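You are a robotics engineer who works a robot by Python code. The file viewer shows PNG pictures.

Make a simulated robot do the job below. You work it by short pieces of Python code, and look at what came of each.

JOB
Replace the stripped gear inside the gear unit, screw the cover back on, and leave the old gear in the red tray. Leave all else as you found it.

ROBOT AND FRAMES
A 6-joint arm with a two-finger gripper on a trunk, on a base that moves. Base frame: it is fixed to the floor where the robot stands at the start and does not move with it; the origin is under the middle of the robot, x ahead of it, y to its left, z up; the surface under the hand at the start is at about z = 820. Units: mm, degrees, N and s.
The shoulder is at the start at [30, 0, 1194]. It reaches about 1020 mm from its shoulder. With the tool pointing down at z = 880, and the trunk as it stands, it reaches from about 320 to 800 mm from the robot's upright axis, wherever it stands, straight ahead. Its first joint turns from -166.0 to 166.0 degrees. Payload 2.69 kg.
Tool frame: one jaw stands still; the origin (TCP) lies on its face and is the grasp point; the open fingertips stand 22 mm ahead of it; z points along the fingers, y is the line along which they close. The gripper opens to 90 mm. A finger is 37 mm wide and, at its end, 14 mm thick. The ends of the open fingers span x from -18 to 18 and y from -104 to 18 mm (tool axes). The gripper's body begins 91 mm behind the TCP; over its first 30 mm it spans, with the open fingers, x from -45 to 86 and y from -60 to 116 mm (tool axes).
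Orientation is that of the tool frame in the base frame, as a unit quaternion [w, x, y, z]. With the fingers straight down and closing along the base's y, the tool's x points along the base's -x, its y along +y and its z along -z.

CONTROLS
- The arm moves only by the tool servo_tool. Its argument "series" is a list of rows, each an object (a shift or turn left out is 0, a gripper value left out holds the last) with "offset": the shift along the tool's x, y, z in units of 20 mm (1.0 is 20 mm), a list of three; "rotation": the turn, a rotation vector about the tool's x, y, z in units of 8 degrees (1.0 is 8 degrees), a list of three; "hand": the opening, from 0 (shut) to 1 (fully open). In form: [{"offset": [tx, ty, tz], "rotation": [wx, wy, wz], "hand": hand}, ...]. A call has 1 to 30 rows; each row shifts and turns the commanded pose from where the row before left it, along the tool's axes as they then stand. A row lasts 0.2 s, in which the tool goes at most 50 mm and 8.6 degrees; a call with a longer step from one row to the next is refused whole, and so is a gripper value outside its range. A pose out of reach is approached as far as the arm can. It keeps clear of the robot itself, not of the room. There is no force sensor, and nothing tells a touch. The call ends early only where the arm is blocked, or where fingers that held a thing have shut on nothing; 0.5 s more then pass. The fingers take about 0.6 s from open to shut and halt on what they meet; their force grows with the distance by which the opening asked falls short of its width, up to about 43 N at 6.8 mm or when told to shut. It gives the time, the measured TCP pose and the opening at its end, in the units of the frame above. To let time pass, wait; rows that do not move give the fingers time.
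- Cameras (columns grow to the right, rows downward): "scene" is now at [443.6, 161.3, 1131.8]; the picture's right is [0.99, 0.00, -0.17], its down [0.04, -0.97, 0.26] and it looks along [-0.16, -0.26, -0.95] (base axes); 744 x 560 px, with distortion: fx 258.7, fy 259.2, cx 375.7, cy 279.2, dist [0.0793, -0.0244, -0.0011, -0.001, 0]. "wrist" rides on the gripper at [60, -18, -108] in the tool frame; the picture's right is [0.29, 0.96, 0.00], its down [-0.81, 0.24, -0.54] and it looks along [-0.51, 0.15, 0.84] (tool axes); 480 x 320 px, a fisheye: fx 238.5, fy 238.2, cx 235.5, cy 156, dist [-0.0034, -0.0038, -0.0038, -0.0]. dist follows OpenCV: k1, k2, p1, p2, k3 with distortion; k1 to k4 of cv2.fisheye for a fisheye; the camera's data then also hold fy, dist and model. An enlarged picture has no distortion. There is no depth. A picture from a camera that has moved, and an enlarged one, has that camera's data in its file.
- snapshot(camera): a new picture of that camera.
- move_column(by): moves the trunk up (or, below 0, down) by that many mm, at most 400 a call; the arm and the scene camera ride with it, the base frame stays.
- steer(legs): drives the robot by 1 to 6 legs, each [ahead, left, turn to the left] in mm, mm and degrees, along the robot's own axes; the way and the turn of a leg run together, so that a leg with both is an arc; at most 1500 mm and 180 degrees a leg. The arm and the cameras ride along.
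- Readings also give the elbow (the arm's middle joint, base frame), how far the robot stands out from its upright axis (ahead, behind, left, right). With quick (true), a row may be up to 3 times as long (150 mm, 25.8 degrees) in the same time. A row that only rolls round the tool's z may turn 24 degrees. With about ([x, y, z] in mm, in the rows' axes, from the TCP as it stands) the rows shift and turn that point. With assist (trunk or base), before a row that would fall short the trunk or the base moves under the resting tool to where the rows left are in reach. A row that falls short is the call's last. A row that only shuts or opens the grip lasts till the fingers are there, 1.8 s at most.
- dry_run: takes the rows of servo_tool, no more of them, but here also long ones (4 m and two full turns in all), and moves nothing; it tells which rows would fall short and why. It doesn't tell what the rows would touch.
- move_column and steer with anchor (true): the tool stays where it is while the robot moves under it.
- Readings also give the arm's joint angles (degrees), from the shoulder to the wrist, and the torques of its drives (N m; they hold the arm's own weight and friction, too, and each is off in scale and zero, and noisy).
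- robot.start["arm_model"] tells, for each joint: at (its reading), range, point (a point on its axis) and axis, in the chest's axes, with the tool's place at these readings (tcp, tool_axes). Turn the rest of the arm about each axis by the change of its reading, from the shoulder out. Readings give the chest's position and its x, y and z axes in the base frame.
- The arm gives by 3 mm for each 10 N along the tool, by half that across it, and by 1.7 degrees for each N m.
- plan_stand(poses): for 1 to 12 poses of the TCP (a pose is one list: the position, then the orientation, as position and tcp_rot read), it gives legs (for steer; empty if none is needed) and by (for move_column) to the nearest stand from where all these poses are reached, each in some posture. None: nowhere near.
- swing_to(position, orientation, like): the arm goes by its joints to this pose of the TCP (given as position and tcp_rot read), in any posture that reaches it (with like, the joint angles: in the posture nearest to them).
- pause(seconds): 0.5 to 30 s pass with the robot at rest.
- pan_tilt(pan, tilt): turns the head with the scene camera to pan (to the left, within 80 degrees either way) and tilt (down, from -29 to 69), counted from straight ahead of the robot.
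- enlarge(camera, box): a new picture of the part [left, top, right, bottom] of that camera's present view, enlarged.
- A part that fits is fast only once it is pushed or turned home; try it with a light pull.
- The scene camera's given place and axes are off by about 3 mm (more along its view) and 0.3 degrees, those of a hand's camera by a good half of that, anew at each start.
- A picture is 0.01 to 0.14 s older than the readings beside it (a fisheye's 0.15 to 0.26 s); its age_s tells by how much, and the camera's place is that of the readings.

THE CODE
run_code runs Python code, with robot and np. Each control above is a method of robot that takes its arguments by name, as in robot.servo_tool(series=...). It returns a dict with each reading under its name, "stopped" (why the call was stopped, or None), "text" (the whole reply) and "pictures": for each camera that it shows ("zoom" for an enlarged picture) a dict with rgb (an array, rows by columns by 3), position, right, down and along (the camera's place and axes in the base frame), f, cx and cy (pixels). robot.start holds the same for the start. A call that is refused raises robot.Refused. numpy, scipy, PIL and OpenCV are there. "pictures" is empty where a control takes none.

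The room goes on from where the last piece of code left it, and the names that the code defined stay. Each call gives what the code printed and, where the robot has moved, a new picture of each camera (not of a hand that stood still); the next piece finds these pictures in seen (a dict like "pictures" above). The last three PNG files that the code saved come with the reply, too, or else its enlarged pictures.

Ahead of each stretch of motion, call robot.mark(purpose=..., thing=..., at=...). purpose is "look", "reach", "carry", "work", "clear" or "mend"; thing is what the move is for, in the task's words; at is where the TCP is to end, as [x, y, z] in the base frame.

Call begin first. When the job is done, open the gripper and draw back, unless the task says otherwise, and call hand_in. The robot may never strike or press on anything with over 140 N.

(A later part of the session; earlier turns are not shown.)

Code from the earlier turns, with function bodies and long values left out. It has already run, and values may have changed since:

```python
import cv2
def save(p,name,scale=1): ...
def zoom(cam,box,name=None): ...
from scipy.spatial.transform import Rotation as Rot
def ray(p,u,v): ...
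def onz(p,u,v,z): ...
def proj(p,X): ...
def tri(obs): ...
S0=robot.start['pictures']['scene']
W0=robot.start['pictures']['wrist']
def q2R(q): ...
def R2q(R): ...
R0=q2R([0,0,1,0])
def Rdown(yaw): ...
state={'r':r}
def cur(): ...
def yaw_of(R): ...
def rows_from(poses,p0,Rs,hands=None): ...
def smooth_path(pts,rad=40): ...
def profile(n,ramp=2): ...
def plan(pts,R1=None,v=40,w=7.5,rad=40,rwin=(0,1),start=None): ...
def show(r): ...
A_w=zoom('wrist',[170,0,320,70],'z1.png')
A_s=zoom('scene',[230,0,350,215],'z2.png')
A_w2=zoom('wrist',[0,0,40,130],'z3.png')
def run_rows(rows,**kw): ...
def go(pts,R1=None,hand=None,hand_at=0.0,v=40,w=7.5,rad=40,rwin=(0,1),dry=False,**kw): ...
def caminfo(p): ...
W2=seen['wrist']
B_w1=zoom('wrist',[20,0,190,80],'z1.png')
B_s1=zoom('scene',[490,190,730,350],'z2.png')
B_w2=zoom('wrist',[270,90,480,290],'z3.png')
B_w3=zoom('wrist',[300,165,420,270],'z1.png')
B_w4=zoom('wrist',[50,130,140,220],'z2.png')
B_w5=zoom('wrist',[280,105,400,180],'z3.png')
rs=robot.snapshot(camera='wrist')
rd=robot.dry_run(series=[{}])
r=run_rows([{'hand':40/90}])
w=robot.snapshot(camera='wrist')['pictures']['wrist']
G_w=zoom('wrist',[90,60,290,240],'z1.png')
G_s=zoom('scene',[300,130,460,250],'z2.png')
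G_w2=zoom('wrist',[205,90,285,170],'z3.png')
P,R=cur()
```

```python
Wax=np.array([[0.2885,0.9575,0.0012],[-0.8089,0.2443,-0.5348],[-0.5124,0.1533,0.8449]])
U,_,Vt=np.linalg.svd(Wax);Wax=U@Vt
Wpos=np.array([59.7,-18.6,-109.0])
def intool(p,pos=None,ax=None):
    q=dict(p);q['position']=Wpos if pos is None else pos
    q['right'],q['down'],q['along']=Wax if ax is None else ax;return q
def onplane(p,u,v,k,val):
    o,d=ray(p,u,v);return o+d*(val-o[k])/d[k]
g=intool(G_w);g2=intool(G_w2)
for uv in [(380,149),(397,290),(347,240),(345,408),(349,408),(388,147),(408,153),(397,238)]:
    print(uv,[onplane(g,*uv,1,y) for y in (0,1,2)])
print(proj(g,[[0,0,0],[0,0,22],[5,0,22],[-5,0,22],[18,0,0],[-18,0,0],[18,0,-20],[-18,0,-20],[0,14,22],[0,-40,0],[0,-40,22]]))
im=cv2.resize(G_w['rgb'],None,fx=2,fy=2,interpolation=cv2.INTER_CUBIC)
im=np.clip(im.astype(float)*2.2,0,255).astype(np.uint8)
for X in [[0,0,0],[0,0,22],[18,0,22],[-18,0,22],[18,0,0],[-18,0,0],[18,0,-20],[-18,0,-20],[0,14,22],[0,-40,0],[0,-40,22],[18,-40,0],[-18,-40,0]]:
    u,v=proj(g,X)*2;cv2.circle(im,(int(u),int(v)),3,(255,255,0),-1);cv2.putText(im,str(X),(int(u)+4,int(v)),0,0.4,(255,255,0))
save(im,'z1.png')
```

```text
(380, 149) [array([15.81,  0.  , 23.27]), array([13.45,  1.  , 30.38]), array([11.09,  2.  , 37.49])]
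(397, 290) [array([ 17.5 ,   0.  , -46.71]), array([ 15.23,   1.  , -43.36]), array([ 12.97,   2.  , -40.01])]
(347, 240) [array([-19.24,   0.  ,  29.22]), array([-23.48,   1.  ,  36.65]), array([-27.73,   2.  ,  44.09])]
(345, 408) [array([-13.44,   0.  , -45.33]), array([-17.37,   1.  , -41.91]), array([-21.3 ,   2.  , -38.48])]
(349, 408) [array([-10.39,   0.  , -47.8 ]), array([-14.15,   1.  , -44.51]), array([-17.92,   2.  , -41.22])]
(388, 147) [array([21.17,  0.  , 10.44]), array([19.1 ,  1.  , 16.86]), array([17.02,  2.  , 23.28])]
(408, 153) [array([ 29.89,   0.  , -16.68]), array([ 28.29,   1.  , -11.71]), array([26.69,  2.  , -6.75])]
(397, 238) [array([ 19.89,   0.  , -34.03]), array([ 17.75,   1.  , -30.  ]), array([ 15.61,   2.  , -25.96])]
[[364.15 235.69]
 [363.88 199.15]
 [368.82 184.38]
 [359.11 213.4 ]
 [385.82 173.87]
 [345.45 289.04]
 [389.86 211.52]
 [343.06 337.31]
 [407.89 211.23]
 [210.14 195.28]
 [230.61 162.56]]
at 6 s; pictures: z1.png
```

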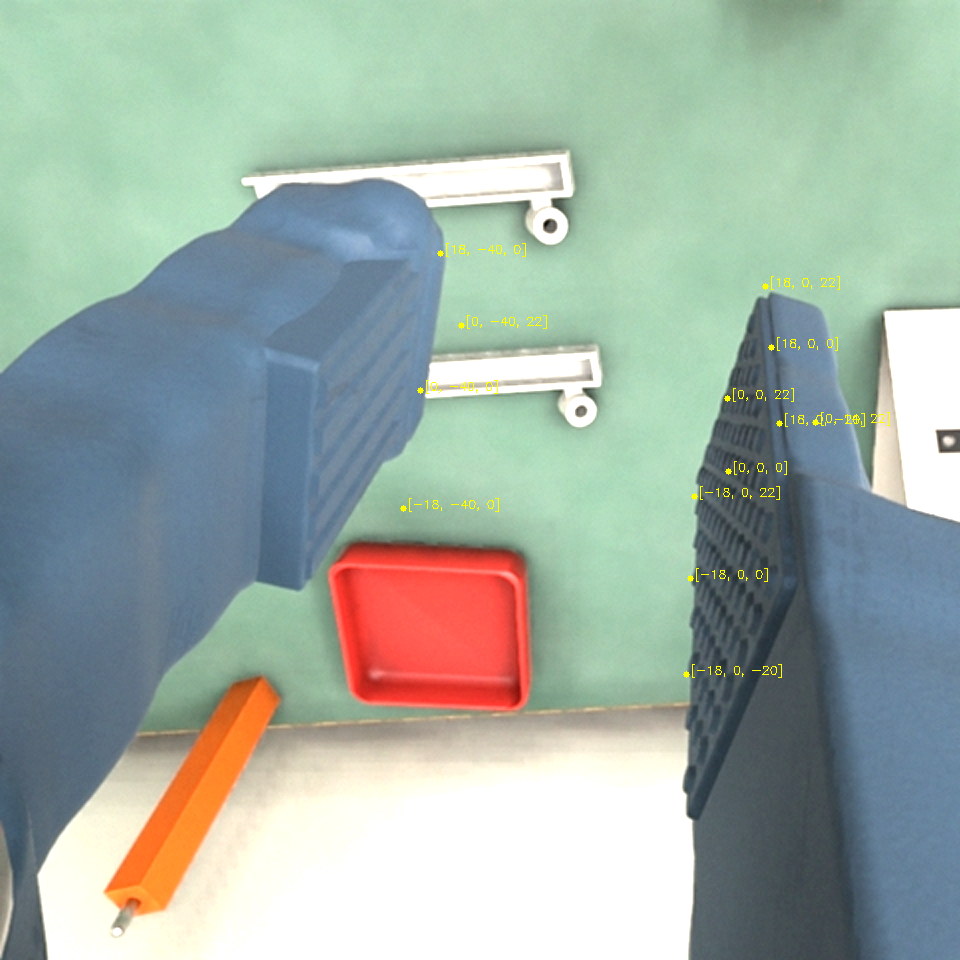

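```python
def sym(g,a,b):
    o,d=ray(g,*a);o2,d2=ray(g,*b);M=np.array([-1,1,1]);o2=o2*M;d2=d2*M
    A=np.zeros((3,3));bb=np.zeros(3)
    for oo,dd in((o,d),(o2,d2)):
        N=np.eye(3)-np.outer(dd,dd);A+=N;bb+=N@oo
    X=np.linalg.solve(A,bb);return X,np.linalg.norm(np.cross(X-o,d))
print('pad rear',sym(g,(315/2,360/2),(303/2,588/2)))
print('pad rear base',sym(g,(266/2,350/2),(258/2,581/2)))
print('pad front',sym(g,(415/2,262/2),(385/2,460/2)))
print('fixed pad rear',sym(g,(397,290),(346,408)))
print('fixed pad front',sym(g,(380,149),(347,240)))
w0=intool(W0)
for x in(20,25,30,35): print('hinge',onplane(w0,44,228,0,x))
def bright(p,name,gain=2.2,sc=2):
    im=cv2.resize(p['rgb'],None,fx=sc,fy=sc,interpolation=cv2.INTER_CUBIC)
    save(np.clip(im.astype(float)*gain,0,255).astype(np.uint8),name)
G_w3=zoom('wrist',[100,70,190,180]);bright(G_w3,'z1.png')
bright(B_w4,'z2.png')
```

```text
pad rear (array([ 13.94, -44.71, -24.8 ]), np.float64(0.30918441301173444))
pad rear base (array([ 13.9 , -49.13, -25.31]), np.float64(0.174296927950414))
pad front (array([ 14.25, -43.93,   4.67]), np.float64(0.24532650469314288))
fixed pad rear (array([ 15.41,   0.82, -43.59]), np.float64(0.10984586240042896))
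fixed pad front (array([15.84, -0.41, 23.22]), np.float64(0.39666477149815876))
hinge [ 20.   -45.74 -87.69]
hinge [ 25.   -42.32 -90.38]
hinge [ 30.   -38.9  -93.06]
hinge [ 35.   -35.49 -95.74]
at 6 s; pictures: z1.png, z2.png
```

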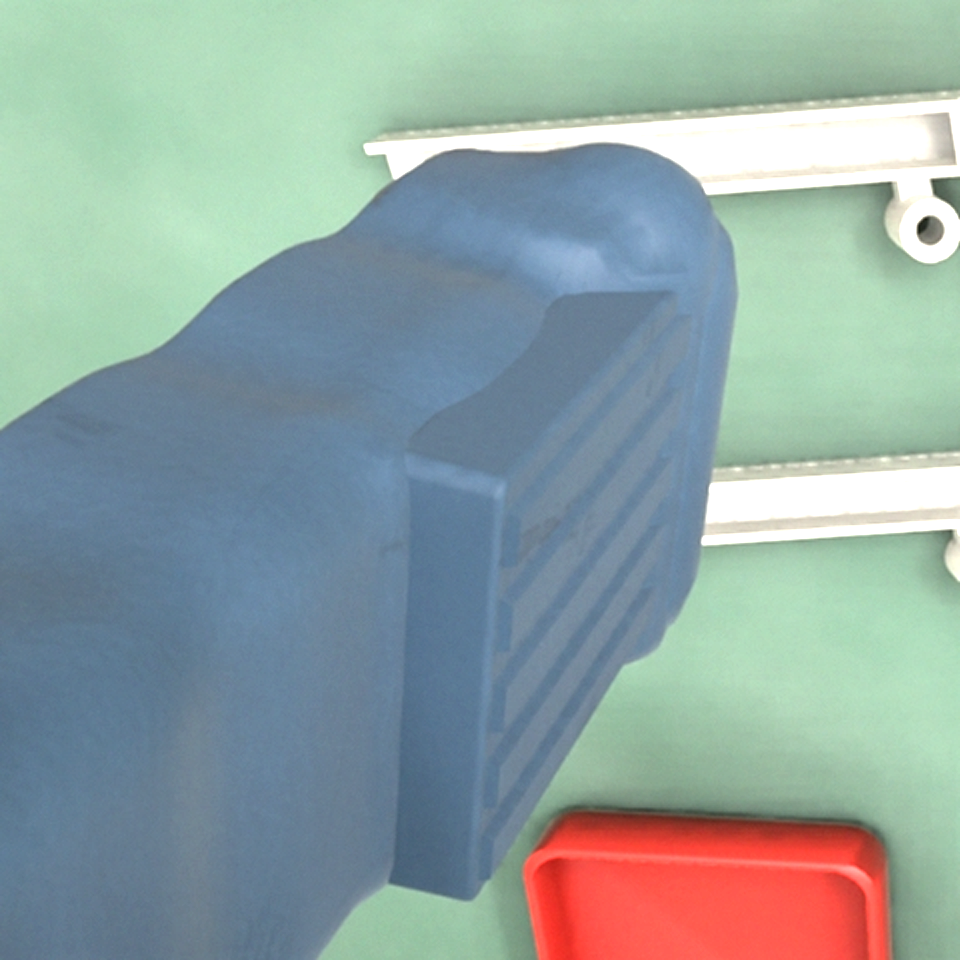

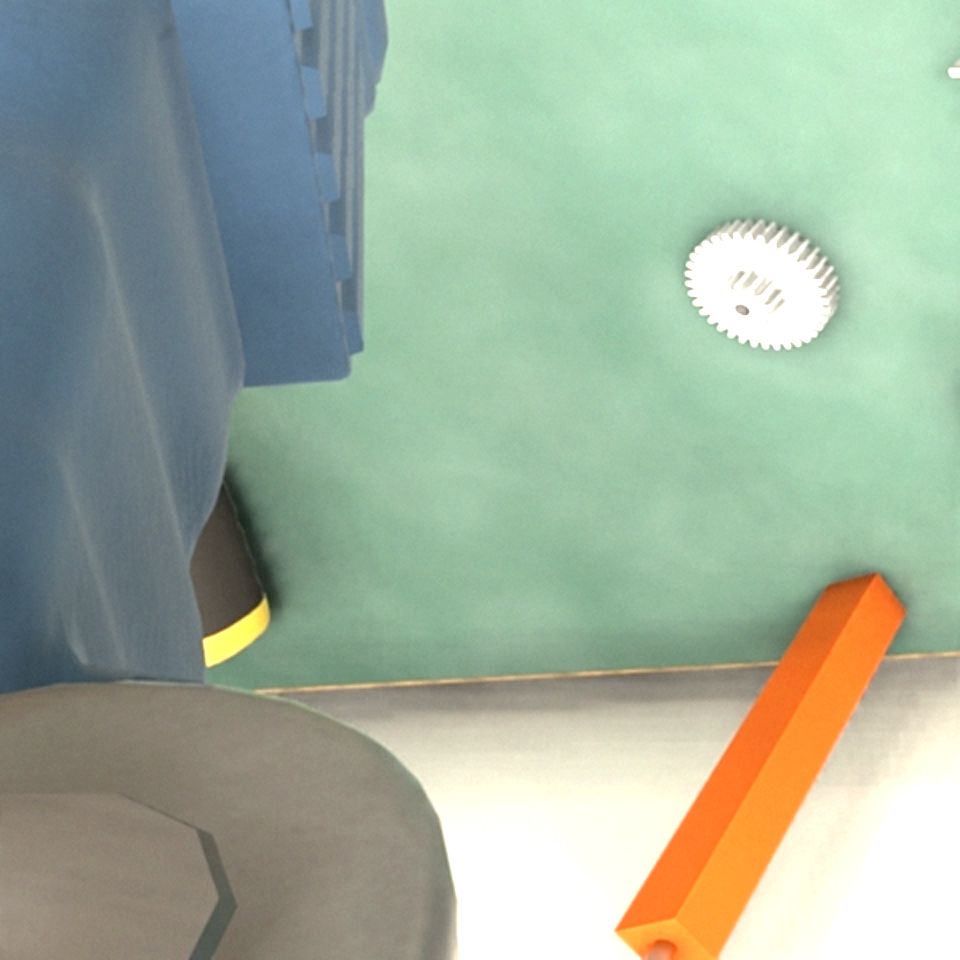

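```python
g3=intool(G_w3)
print('pad rear',sym(g3,(503/2,482/2),(475/2,898/2)),sym(g3,(408/2,452/2),(392/2,884/2)))
print('pad front',sym(g3,(675/2,291/2),(655/2,610/2)))
for uv in [(460,150),(610,143),(670,160),(705,195),(730,240),(737,290)]:
    print(uv,[onplane(g3,uv[0]/2,uv[1]/2,0,x) for x in (18.5,16,14,10)])
for uv in [(625,663),(660,645),(665,625),(695,585)]:
    print(uv,[onplane(g3,uv[0]/2,uv[1]/2,0,x) for x in (-18.5,-16,-14,-10)])
b4=intool(B_w4)
print('open rear far',onplane(b4,175,189,0,-13.9),onplane(b4,122,193,0,-13.9))
im=W2['rgb'][55:200,0:110];bright({'rgb':im},'z1.png',2.2,6)
```

```text
pad rear (array([ 13.84, -44.52, -25.07]), np.float64(0.16024515961822886)) (array([ 14.15, -49.24, -25.13]), np.float64(0.14884528666216915))
pad front (array([ 12.6 , -44.5 ,   9.64]), np.float64(0.7532906751292152))
(460, 150) [array([ 18.5 , -59.26,   7.91]), array([ 16.  , -61.72,  15.  ]), array([ 14.  , -63.7 ,  20.68]), array([ 10.  , -67.64,  32.03])]
(610, 143) [array([ 18.5 , -52.74,  17.85]), array([ 16.  , -54.81,  25.55]), array([ 14.  , -56.46,  31.7 ]), array([ 10.  , -59.78,  44.02])]
(670, 160) [array([ 18.5 , -48.63,  17.98]), array([ 16.  , -50.45,  25.69]), array([ 14.  , -51.91,  31.85]), array([ 10.  , -54.82,  44.18])]
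(705, 195) [array([ 18.5 , -44.87,  12.9 ]), array([ 16.  , -46.46,  20.3 ]), array([ 14.  , -47.73,  26.21]), array([ 10.  , -50.28,  38.05])]
(730, 240) [array([ 18.5 , -41.39,   5.74]), array([ 16.  , -42.78,  12.7 ]), array([ 14.  , -43.88,  18.27]), array([ 10.  , -46.1 ,  29.41])]
(737, 290) [array([ 18.5 , -38.94,  -2.44]), array([ 16.  , -40.17,   4.03]), array([ 14.  , -41.16,   9.2 ]), array([ 10.  , -43.13,  19.55])]
(625, 663) [array([-18.5 , -45.66,  10.75]), array([-16.  , -44.79,   6.92]), array([-14.  , -44.1 ,   3.86]), array([-10.  , -42.72,  -2.27])]
(660, 645) [array([-18.5 , -44.02,  14.52]), array([-16.  , -43.21,  10.57]), array([-14.  , -42.56,   7.41]), array([-10.  , -41.26,   1.09])]
(665, 625) [array([-18.5 , -44.49,  17.64]), array([-16.  , -43.67,  13.59]), array([-14.  , -43.  ,  10.35]), array([-10.  , -41.68,   3.87])]
(695, 585) [array([-18.5 , -44.04,  25.07]), array([-16.  , -43.23,  20.78]), array([-14.  , -42.57,  17.35]), array([-10.  , -41.27,  10.49])]
open rear far [-13.9  -76.04 -31.62] [-13.9  -80.1  -34.11]
at 6 s; pictures: z1.png
```

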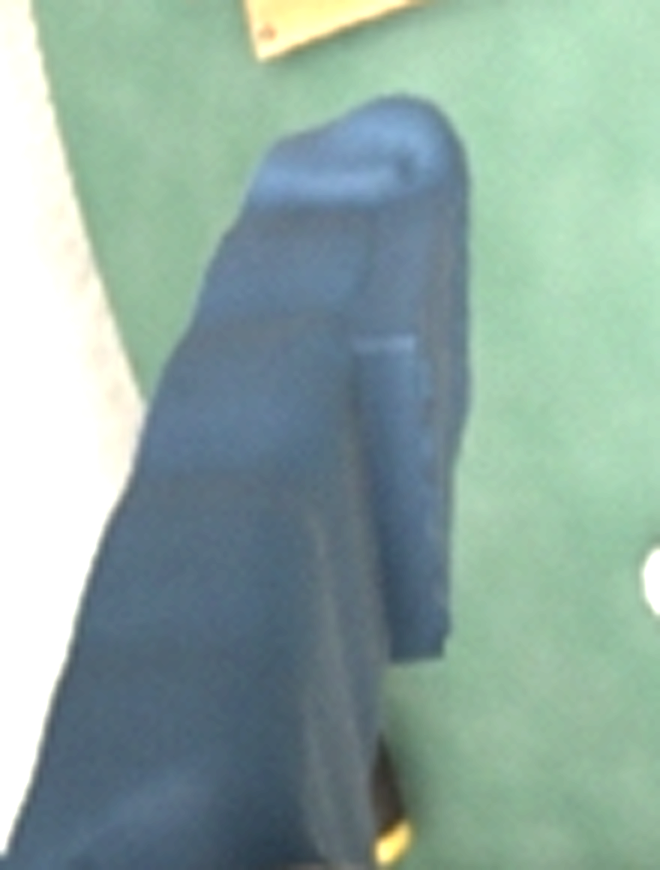

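```python
robot.mark(purpose='reach',thing='stand from which gear unit, new gear and red tray are all in reach',at=[430,-290,1100])
r=robot.steer(legs=[[-15,-275,0]],anchor=True);state['r']=r;print(r['text'])
```

```text
time_s: 12.1
position: [428.0, -288.7, 1100.2]
tcp_rot: [-0.002, 0.262, 0.965, 0.001]
finger_gap: 39.5
joint angles: [2.1, 12.1, 0.0, 124.0, 0.2, 43.9, 27.9]
joint torques: [1.68, -16.07, -0.3, -7.78, 0.02, -0.2, 0.08]
elbow: [136.9, -276.7, 1581.3]
trunk travel left (down, up): [-262.0, 278.0]
robot x, y, heading: [-14.7, -272.7, -0.4]
stands out: [524.0, 270.0, 270.0, 270.0]
chest position: [-13.0, -271.5, 1193.3]
chest axes: [[1.0, -0.0044, -0.0022], [0.0044, 1.0, 0.0005], [0.0022, -0.0005, 1.0]]
head pan, tilt: [0.1, 42.0]
at 12 s; pictures: scene, wrist
```

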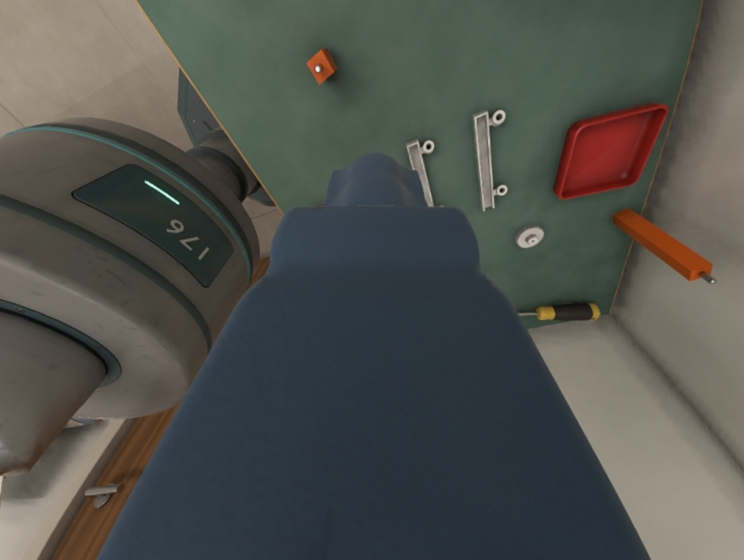

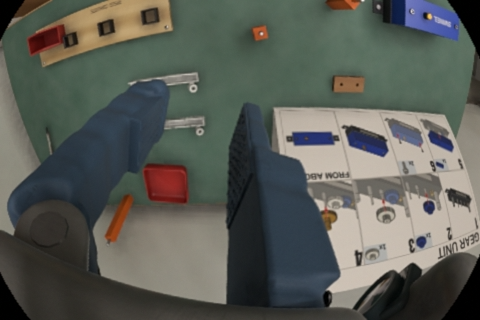

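```python
state['cmd']=cur();LOG=[]
def run_rows(rows,**kw):
    for i in range(0,len(rows),30):
        part=rows[i:i+30]
        r=robot.servo_tool(series=part,**kw);state['r']=r
        p,R=state['cmd']
        for row in part:
            p=p+R.apply(np.array(row.get('offset',[0,0,0]),float)*20);R=R*Rot.from_rotvec(np.array(row.get('rotation',[0,0,0]),float)*8,degrees=True)
        state['cmd']=(p,R);LOG.append((p,R,r))
        if r['stopped']: print('STOPPED',r['text']);break
    show(r);P,Rm=cur();print('  cmd',p,yaw_of(R),'meas-cmd',P-p,(Rm*R.inv()).as_rotvec(degrees=True))
    return r
def go(pts,R1=None,hand=None,hand_at=0.0,v=40,w=7.5,rad=40,rwin=(0,1),dry=False,**kw):
    if np.ndim(pts)==1: pts=[pts]
    p0,Rs=state['cmd'];poses=plan(pts,R1,v,w,rad,rwin,start=(p0,Rs));n=len(poses)
    hands=[None]*n
    if hand is not None: hands[min(n-1,int(hand_at*n))]=hand/90.
    rows=rows_from(poses,p0,Rs,hands)
    if dry:
        print(n,robot.dry_run(series=rows[:30])['text']);return
    return run_rows(rows,**kw)
def tcp_for(X,R,off): return np.array(X,float)-R.apply(off)
Rg=Rdown(-120);T=tcp_for([395,123,873],Rg,[0,-9,22+55])
go(T,Rg,hand=18,dry=True)
robot.mark(purpose='reach',thing='left cover screw',at=T.tolist())
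r=go([[410,-60,1060],T],Rg,hand=18,rad=150)
r=robot.pan_tilt(pan=0,tilt=14);state['r']=r;show(r)
```

```text
15 every row is in reach
t 16.3 pos [403.3, 117.8, 950.8] ypr [-120.     -0.2     0.11] gap 17.8 stop None
  q [-45.3, 41.1, 0.0, 103.5, -0.1, 35.0, 165.2] tau [1.3, -26.37, -0.32, -6.72, -0.04, -0.29, 0.19]
  cmd [402.79 118.5  950.  ] [-120.    0.   -0.] meas-cmd [ 0.51 -0.7   0.8 ] [ 0.11 -0.2   0.  ]
t 17.6 pos [403.3, 118.1, 950.8] ypr [-120.     -0.16   -0.04] gap 17.8 stop None
  q [-45.3, 41.1, 0.0, 103.4, -0.1, 35.1, 165.2] tau [1.68, -26.15, -0.33, -6.34, -0.15, -0.18, 0.23]
at 18 s; pictures: scene, wrist
```

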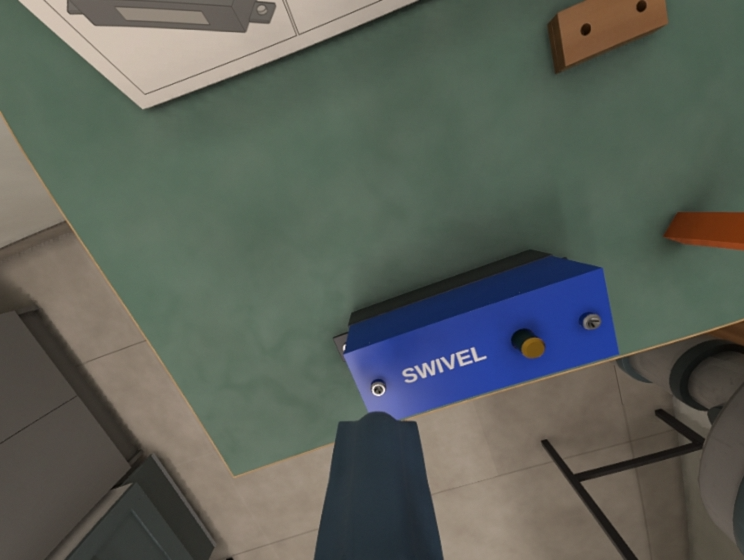

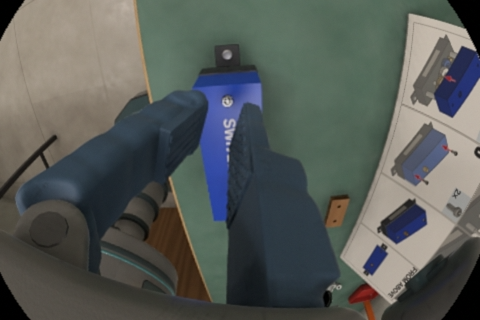

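```python
VIEW={}
def zat(cam,X,half=40,name=None,base=None):
    b=base or robot.snapshot(camera=cam)['pictures'][cam]
    u,v=proj(b,X) if len(X)==3 else X
    H,Wd=b['rgb'].shape[:2]
    hx=half if cam=='wrist' else half*744/564
    box=[max(0,u-hx),max(0,v-half),min(Wd,u+hx),min(H,v+half)]
    p=zoom(cam,[int(round(x)) for x in box]);p['cam']=cam;p['tcp']=cur();p['cmd']=state['cmd'];p['t']=state['r']['time_s']
    if name: save(p,name,2 if cam=='wrist' else 1.5)
    return p
for c,p in seen.items(): caminfo(p)
S3=seen['scene'];W3=seen['wrist']
D_w=zat('wrist',(228,85),40,'z1.png')
D_s=zat('scene',(385,370),47,'z2.png')
D_s2=zat('scene',(565,310),55,'z3.png')
for z in (D_w,D_s,D_s2): print(z['f'],z['cx'],z['cy'])
```

```text
pos [ 483.5   71.8 1020.3] tool [  0.05  92.79 -69.25] along [ 0.   -0.24  0.97] right [-1.  0.  0.]
pos [ 417.5  176.3 1060.7] tool [  57.58  -16.5  -109.9 ] along [-0.51  0.16  0.85] right [ 0.29  0.96 -0.  ]
1262.3 284.1 645.1
1562.6 316.2 -257.1
1354.6 -580.9 124.2
at 18 s; pictures: z1.png, z2.png, z3.png
```

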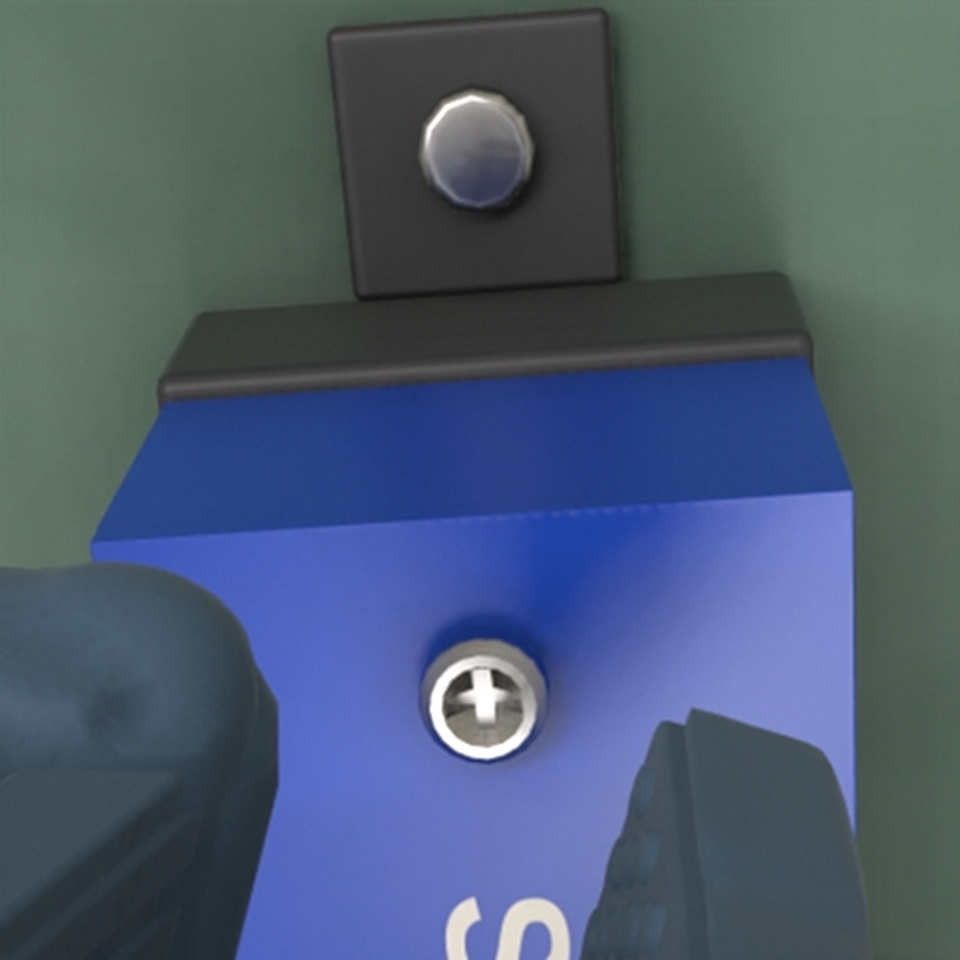

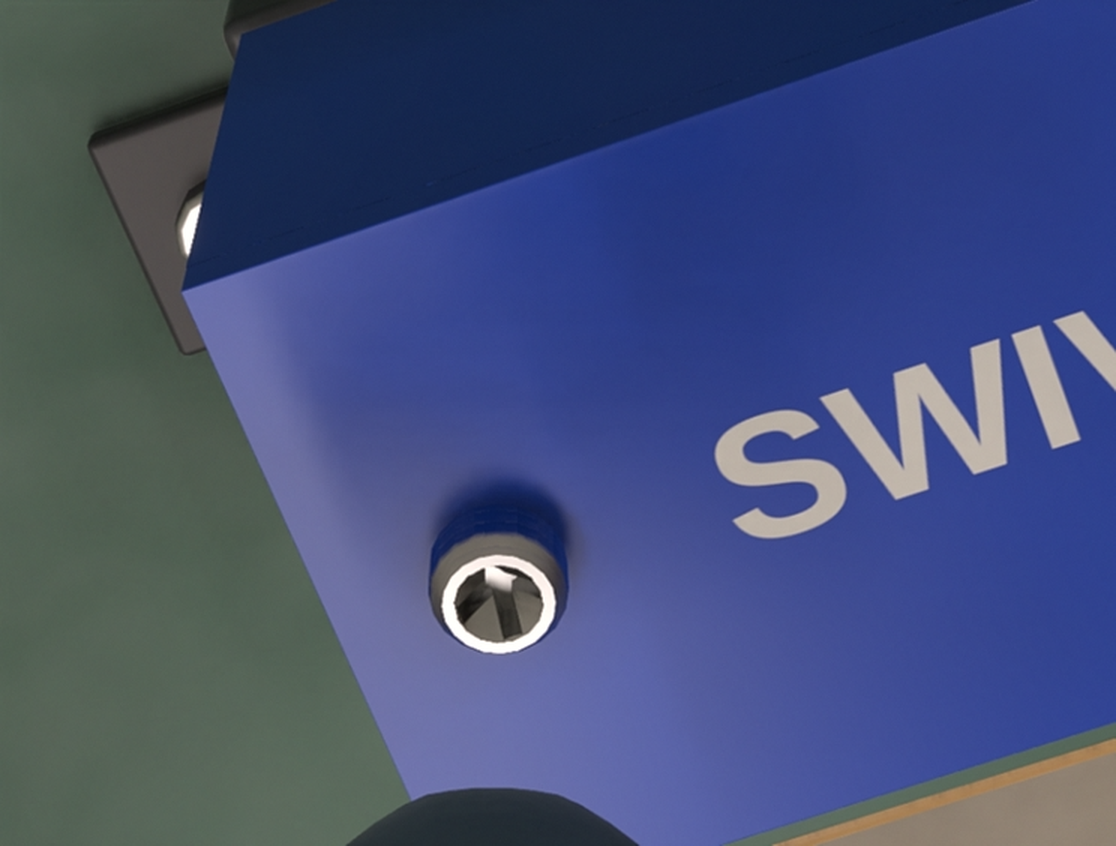

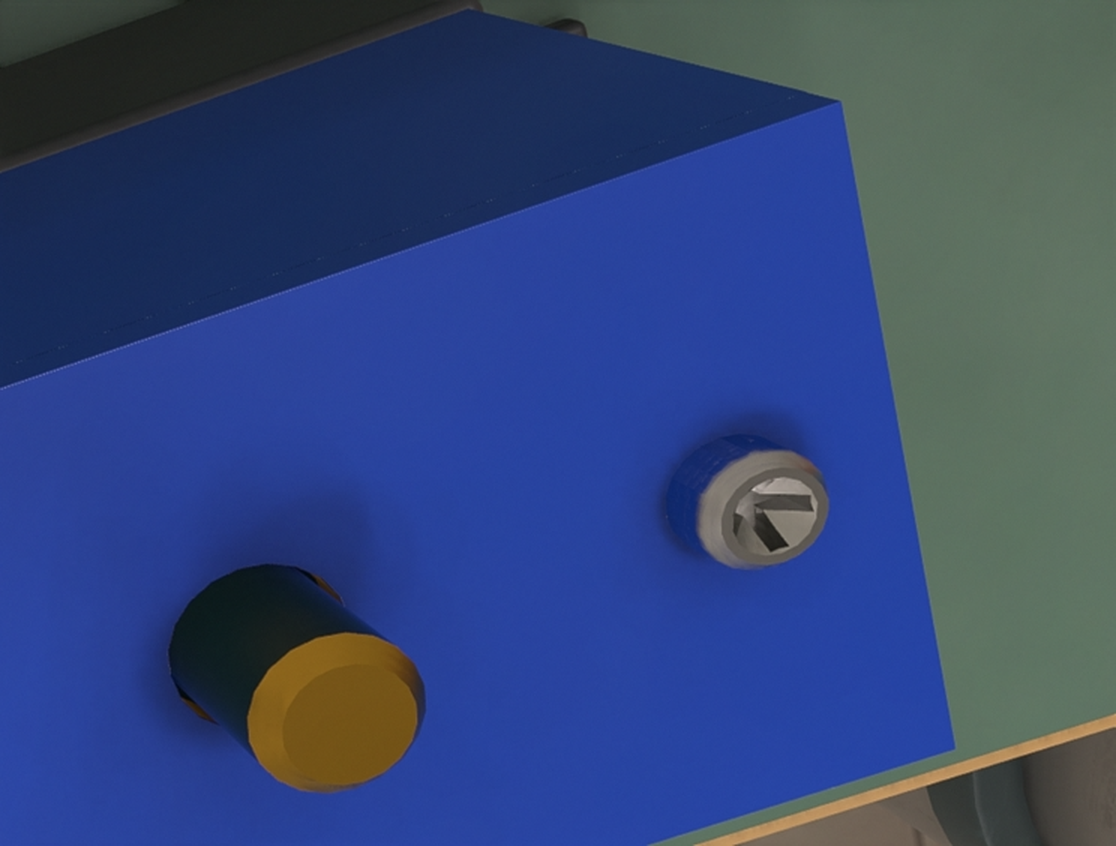

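```python
from scipy.optimize import least_squares
def tag(p,cam,tcp,t,pre=False):
    p['cam']=cam;p['tcp']=tcp;p['t']=t;p['pre']=pre
T1=(np.array([459.3,70.7,1061.65]),R0)
for p in (A_w,A_w2): tag(p,'wrist',T1,1.3,True)
tag(A_s,'scene',T1,1.3,True)
T2=(np.array([429.5,-289.6,1099.25]),Rot.from_euler('zyx',[-30.13,-0.04,0.16],degrees=True)*R0)
for p in (B_w1,B_w2,B_w3,B_w4,B_w5): tag(p,'wrist',T2,4.9,True)
tag(B_s1,'scene',T2,4.9,True)
OBS=[]
def ob(p,s,sig=0.7,**kw):
    for n,(u,v) in kw.items(): OBS.append((p,n,(u+.5)/s-.5,(v+.5)/s-.5,sig))
ob(A_s,1,sL=(368,60),sR=(385,506),shaft=(376,416),cLF=(474,17),cRN=(317,521))
ob(A_w,1,sL=(370,264),sR=(82,92),shaft=(170,141),cLF=(358,342),cLN=(432,210),cRF=(30,156))
ob(D_w,2,sL=(483,707),cLF=(853,489),cLN=(91,543))
ob(D_s,1.5,sL=(499,604),cLF=(182,291))
ob(D_s2,1.5,sR=(775,517),shaft=(350,725),cRF=(841,101),cRN=(955,749))
CAL={'w':np.zeros(6),'s':np.zeros(6),'v':{},'h':{},'pre':np.zeros(3)};PTS={}
Wpos0=np.array([59.4,-18.3,-109.3]);Wax0=Wax.copy()
def campose(p,cal=None):
    cal=cal or CAL
    P,R=p['tcp'];d=cal['v'].get(p['t'],np.zeros(6))
    P2=P+d[:3];R2=Rot.from_rotvec(d[3:],degrees=True)*R
    if p.get('pre'):
        Q=Rot.from_euler('z',cal['pre'][2],degrees=True);c=np.array([430,-290,0]);P2=Q.apply(P2-c)+c+[cal['pre'][0],cal['pre'][1],0];R2=Q*R2
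    if p['cam']=='wrist':
        pos=Wpos0+cal['w'][:3];ax=Rot.from_rotvec(cal['w'][3:],degrees=True).apply(Wax0)
    else:
        ax=R.inv().apply(np.array([p['right'],p['down'],p['along']]));pos=R.inv().apply(p['position']-P)
        e=cal['s']+cal['h'].get(p['t'],np.zeros(6))
        pos=pos+e[:3]@ax;ax=Rot.from_rotvec(e[3:]@ax,degrees=True).apply(ax)
    q={k:p[k] for k in ('f','cx','cy','fy','dist','model','rgb') if k in p};q['position']=P2+R2.apply(pos);q['right'],q['down'],q['along']=R2.apply(ax);q['P']=P2;q['R']=R2
    return q
EXTRA=[]
def BA(verbose=True):
    names=sorted({o[1] for o in OBS});ts=sorted({o[0]['t'] for o in OBS});hs=sorted({o[0]['t'] for o in OBS if o[0]['cam']=='scene'})
    for n in names:
        if n not in PTS: PTS[n]=tri([(campose(o[0]),o[2],o[3]) for o in OBS if o[1]==n])[0]
    groups={}
    for o in OBS: groups.setdefault(id(o[0]),[]).append(o)
    def unpack(x):
        cal={'w':x[:6],'s':x[6:12],'pre':x[12:15]};i=15
        cal['v']={t:x[i+6*k:i+6*k+6] for k,t in enumerate(ts)};i+=6*len(ts)
        cal['h']={t:x[i+6*k:i+6*k+6] for k,t in enumerate(hs)};i+=6*len(hs)
        return cal,{n:x[i+3*k:i+3*k+3] for k,n in enumerate(names)}
    def res(x):
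        cal,pts=unpack(x);out=[]
        for g in groups.values():
            q=campose(g[0][0],cal);uv=np.atleast_2d(proj(q,[pts[o[1]] for o in g]))
            out.append(((uv-[[o[2],o[3]] for o in g])/np.array([[o[4]] for o in g])).ravel())
        out+= [cal['w']/[1.3,1.3,1.6,.17,.17,.17],cal['s']/[2.5,2.5,4,.3,.3,.3],cal['pre']/[.7,.7,.1]]
        out+=[cal['v'][t]/[.3,.3,.3,.1,.1,.1] for t in ts]+[cal['h'][t]/[.5,.5,.5,.12,.12,.12] for t in hs]
        for f in EXTRA: out.append(np.atleast_1d(f(pts,cal)))
        return np.concatenate(out)
    x0=np.concatenate([CAL['w'],CAL['s'],CAL['pre']]+[CAL['v'].get(t,np.zeros(6)) for t in ts]+[CAL['h'].get(t,np.zeros(6)) for t in hs]+[PTS[n] for n in names])
    sol=least_squares(res,x0,loss='soft_l1',f_scale=2.5,max_nfev=15)
    cal,pts=unpack(sol.x);CAL.update(cal);PTS.update(pts)
    sd=np.sqrt(np.diag(np.linalg.pinv(sol.jac.T@sol.jac)));cs,ps=unpack(sd)
    if verbose:
        print('cost',sol.cost,'n',len(sol.fun)-len(x0));print('w',cal['w'],cs['w']);print('s',cal['s'],cs['s'],'pre',cal['pre'])
        for n in names: print(n,pts[n],ps[n])
        for t in ts[-5:]: print('view',t,cal['v'][t])
        i=0
        for g in groups.values():
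            for o in g:
                if np.abs(sol.fun[i:i+2]).max()>2.5: print('big',o[1],o[0]['t'],o[0]['cam'],sol.fun[i:i+2])
                i+=2
def cover_c(p,cal):
    z=np.array([p[k][2] for k in('cLF','cLN','cRF','cRN')])
    return np.r_[(z-z.mean())/0.05,(p['sL'][2]-p['sR'][2])/0.05,(p['cLF']-p['cLN']-p['cRF']+p['cRN'])[:2]/0.05]
EXTRA.append(cover_c)
BA()
```

```text
cost 111.63740834525346 n 26
w [-0.07 -0.25  0.68 -0.17  0.01  0.31] [0.78 0.84 1.43 0.16 0.15 0.18]
s [-0.08  0.08  0.29 -0.17 -0.09  0.01] [0.87 0.97 1.47 0.23 0.17 0.17] pre [ 0.02  0.24 -0.  ]
cLF [425.   128.8  881.54] [0.63 0.55 2.26]
cLN [373.   137.63 882.2 ] [0.86 0.61 2.21]
cRF [401.03 -15.52 881.56] [0.79 1.16 2.26]
cRN [349.    -6.72 881.01] [1.03 1.14 2.34]
sL [396.78 121.06 884.92] [0.72 0.58 2.24]
sR [376.59   0.65 885.16] [0.85 1.06 2.24]
shaft [381.23  34.38 891.02] [0.83 0.87 2.23]
view 1.3 [ 0.02  0.17 -0.03  0.14 -0.05  0.  ]
view 17.6 [-0.34  0.21 -0.5  -0.02  0.   -0.07]
big shaft 1.3 scene [-3.02  2.12]
big cRF 1.3 wrist [0.5  3.46]
big cLF 17.6 wrist [-2.72  0.28]
at 18 s; pictures: none, as the robot has not moved
```

```python
BA()
for p,n,u,v,sg in OBS: print(p['t'],p['cam'],n,proj(campose(p),PTS[n])-[u,v])
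print(tri([(D_w,483/2,707/2),(D_s,499/1.5,604/1.5)]),tri([(D_w,853/2,489/2),(D_s,182/1.5,291/1.5)]))
def crops(items,name,half=20,sc=6,gain=1.3,cols=5):
    tiles=[]
    for p,n,u,v in items:
        M=np.array([[sc,0,half*sc-u*sc],[0,sc,half*sc-v*sc]],float)
        t=cv2.warpAffine(p['rgb'],M,(2*half*sc,2*half*sc),flags=cv2.INTER_CUBIC);t=np.clip(t*gain,0,255).astype(np.uint8)
        cv2.drawMarker(t,(half*sc,half*sc),(255,0,0),cv2.MARKER_CROSS,14,1);cv2.putText(t,n,(3,14),0,0.5,(255,255,0));tiles.append(t)
    while len(tiles)%cols: tiles.append(np.zeros_like(tiles[0]))
    save(np.vstack([np.hstack(tiles[i:i+cols]) for i in range(0,len(tiles),cols)]),name)
crops([(p,n,u,v) for p,n,u,v,sg in OBS],'z1.png',half=24,sc=5)
```

```text
cost 17.241958768083848 n 26
w [-1.31  0.92  3.92 -0.12 -0.04  0.05] [0.78 0.81 1.74 0.15 0.15 0.14]
s [-0.9   0.1   1.67 -0.28  0.17  0.03] [0.81 0.99 1.64 0.19 0.15 0.16] pre [ 0.    0.33 -0.02]
cLF [425.74 128.1  883.33] [0.6  0.54 2.23]
cLN [374.49 136.51 883.33] [0.79 0.59 2.23]
cRF [402.2  -14.13 883.32] [0.72 1.   2.22]
cRN [350.94  -5.72 883.33] [0.92 0.99 2.23]
sL [398.19 120.44 887.41] [0.68 0.56 2.21]
sR [378.56   1.92 887.41] [0.78 0.93 2.21]
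shaft [383.62  35.35 893.99] [0.75 0.78 2.18]
view 1.3 [ 0.    0.06 -0.03  0.01 -0.01 -0.03]
view 17.6 [-0.   -0.06  0.03 -0.02  0.01  0.02]
1.3 scene sL [-0.6  -0.84]
1.3 scene sR [-0.    0.12]
1.3 scene shaft [-0.84  0.92]
1.3 scene cLF [0.79 0.56]
1.3 scene cRN [ 0.77 -0.26]
1.3 wrist sL [0.12 0.4 ]
1.3 wrist sR [ 0.61 -0.35]
1.3 wrist shaft [0.53 0.39]
1.3 wrist cLF [-0.84 -1.42]
1.3 wrist cLN [ 0.05 -0.01]
1.3 wrist cRF [-0.14  0.47]
17.6 wrist sL [0.36 0.23]
17.6 wrist cLF [-0.18 -0.05]
17.6 wrist cLN [-0.34 -0.12]
17.6 scene sL [ 0.3  -0.09]
17.6 scene cLF [-0.42 -0.04]
17.6 scene sR [ 0.01 -0.2 ]
17.6 scene shaft [-0.1  -0.14]
17.6 scene cRF [0.04 0.45]
17.6 scene cRN [ 0.16 -0.11]
(array([398.86, 119.55, 890.12]), [0.06774974240721278, 0.0677497424072006]) (array([426.47, 127.16, 886.38]), [0.37617038638532774, 0.3761703863853123])
at 18 s; pictures: z1.png
```

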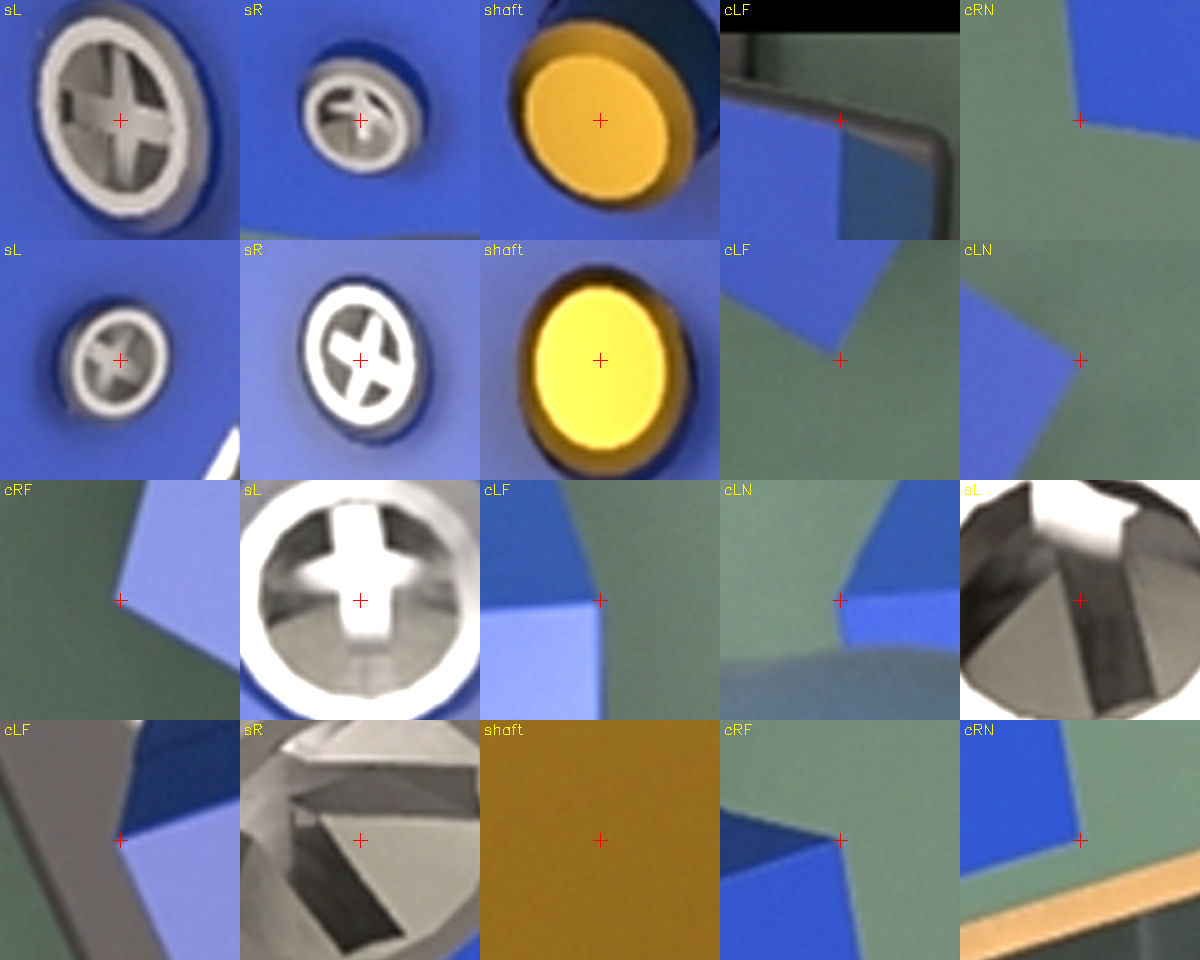

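```python
E_w1=zat('wrist',(337,211),30);E_s1=zat('scene',(610,40),47)
E_w2=zat('wrist',(418,45),40);E_s2=zat('scene',(200,60),65)
E_w3=zat('wrist',(225,125),45);E_s3=zat('scene',(378,440),47)
def side(a,b,name,gain=1.0):
    A=cv2.resize(a['rgb'],None,fx=1.5,fy=1.5,interpolation=cv2.INTER_CUBIC);B=b['rgb']
    H=max(A.shape[0],B.shape[0]);im=np.zeros((H,800+A.shape[1],3),np.uint8);im[:B.shape[0],:B.shape[1]]=B;im[:A.shape[0],800:]=A
    save(np.clip(im*gain,0,255).astype(np.uint8),name)
side(E_w1,E_s1,'z1.png');side(E_w2,E_s2,'z2.png');side(E_w3,E_s3,'z3.png',1.6)
```

```text
at 18 s; pictures: z1.png, z2.png, z3.png
```

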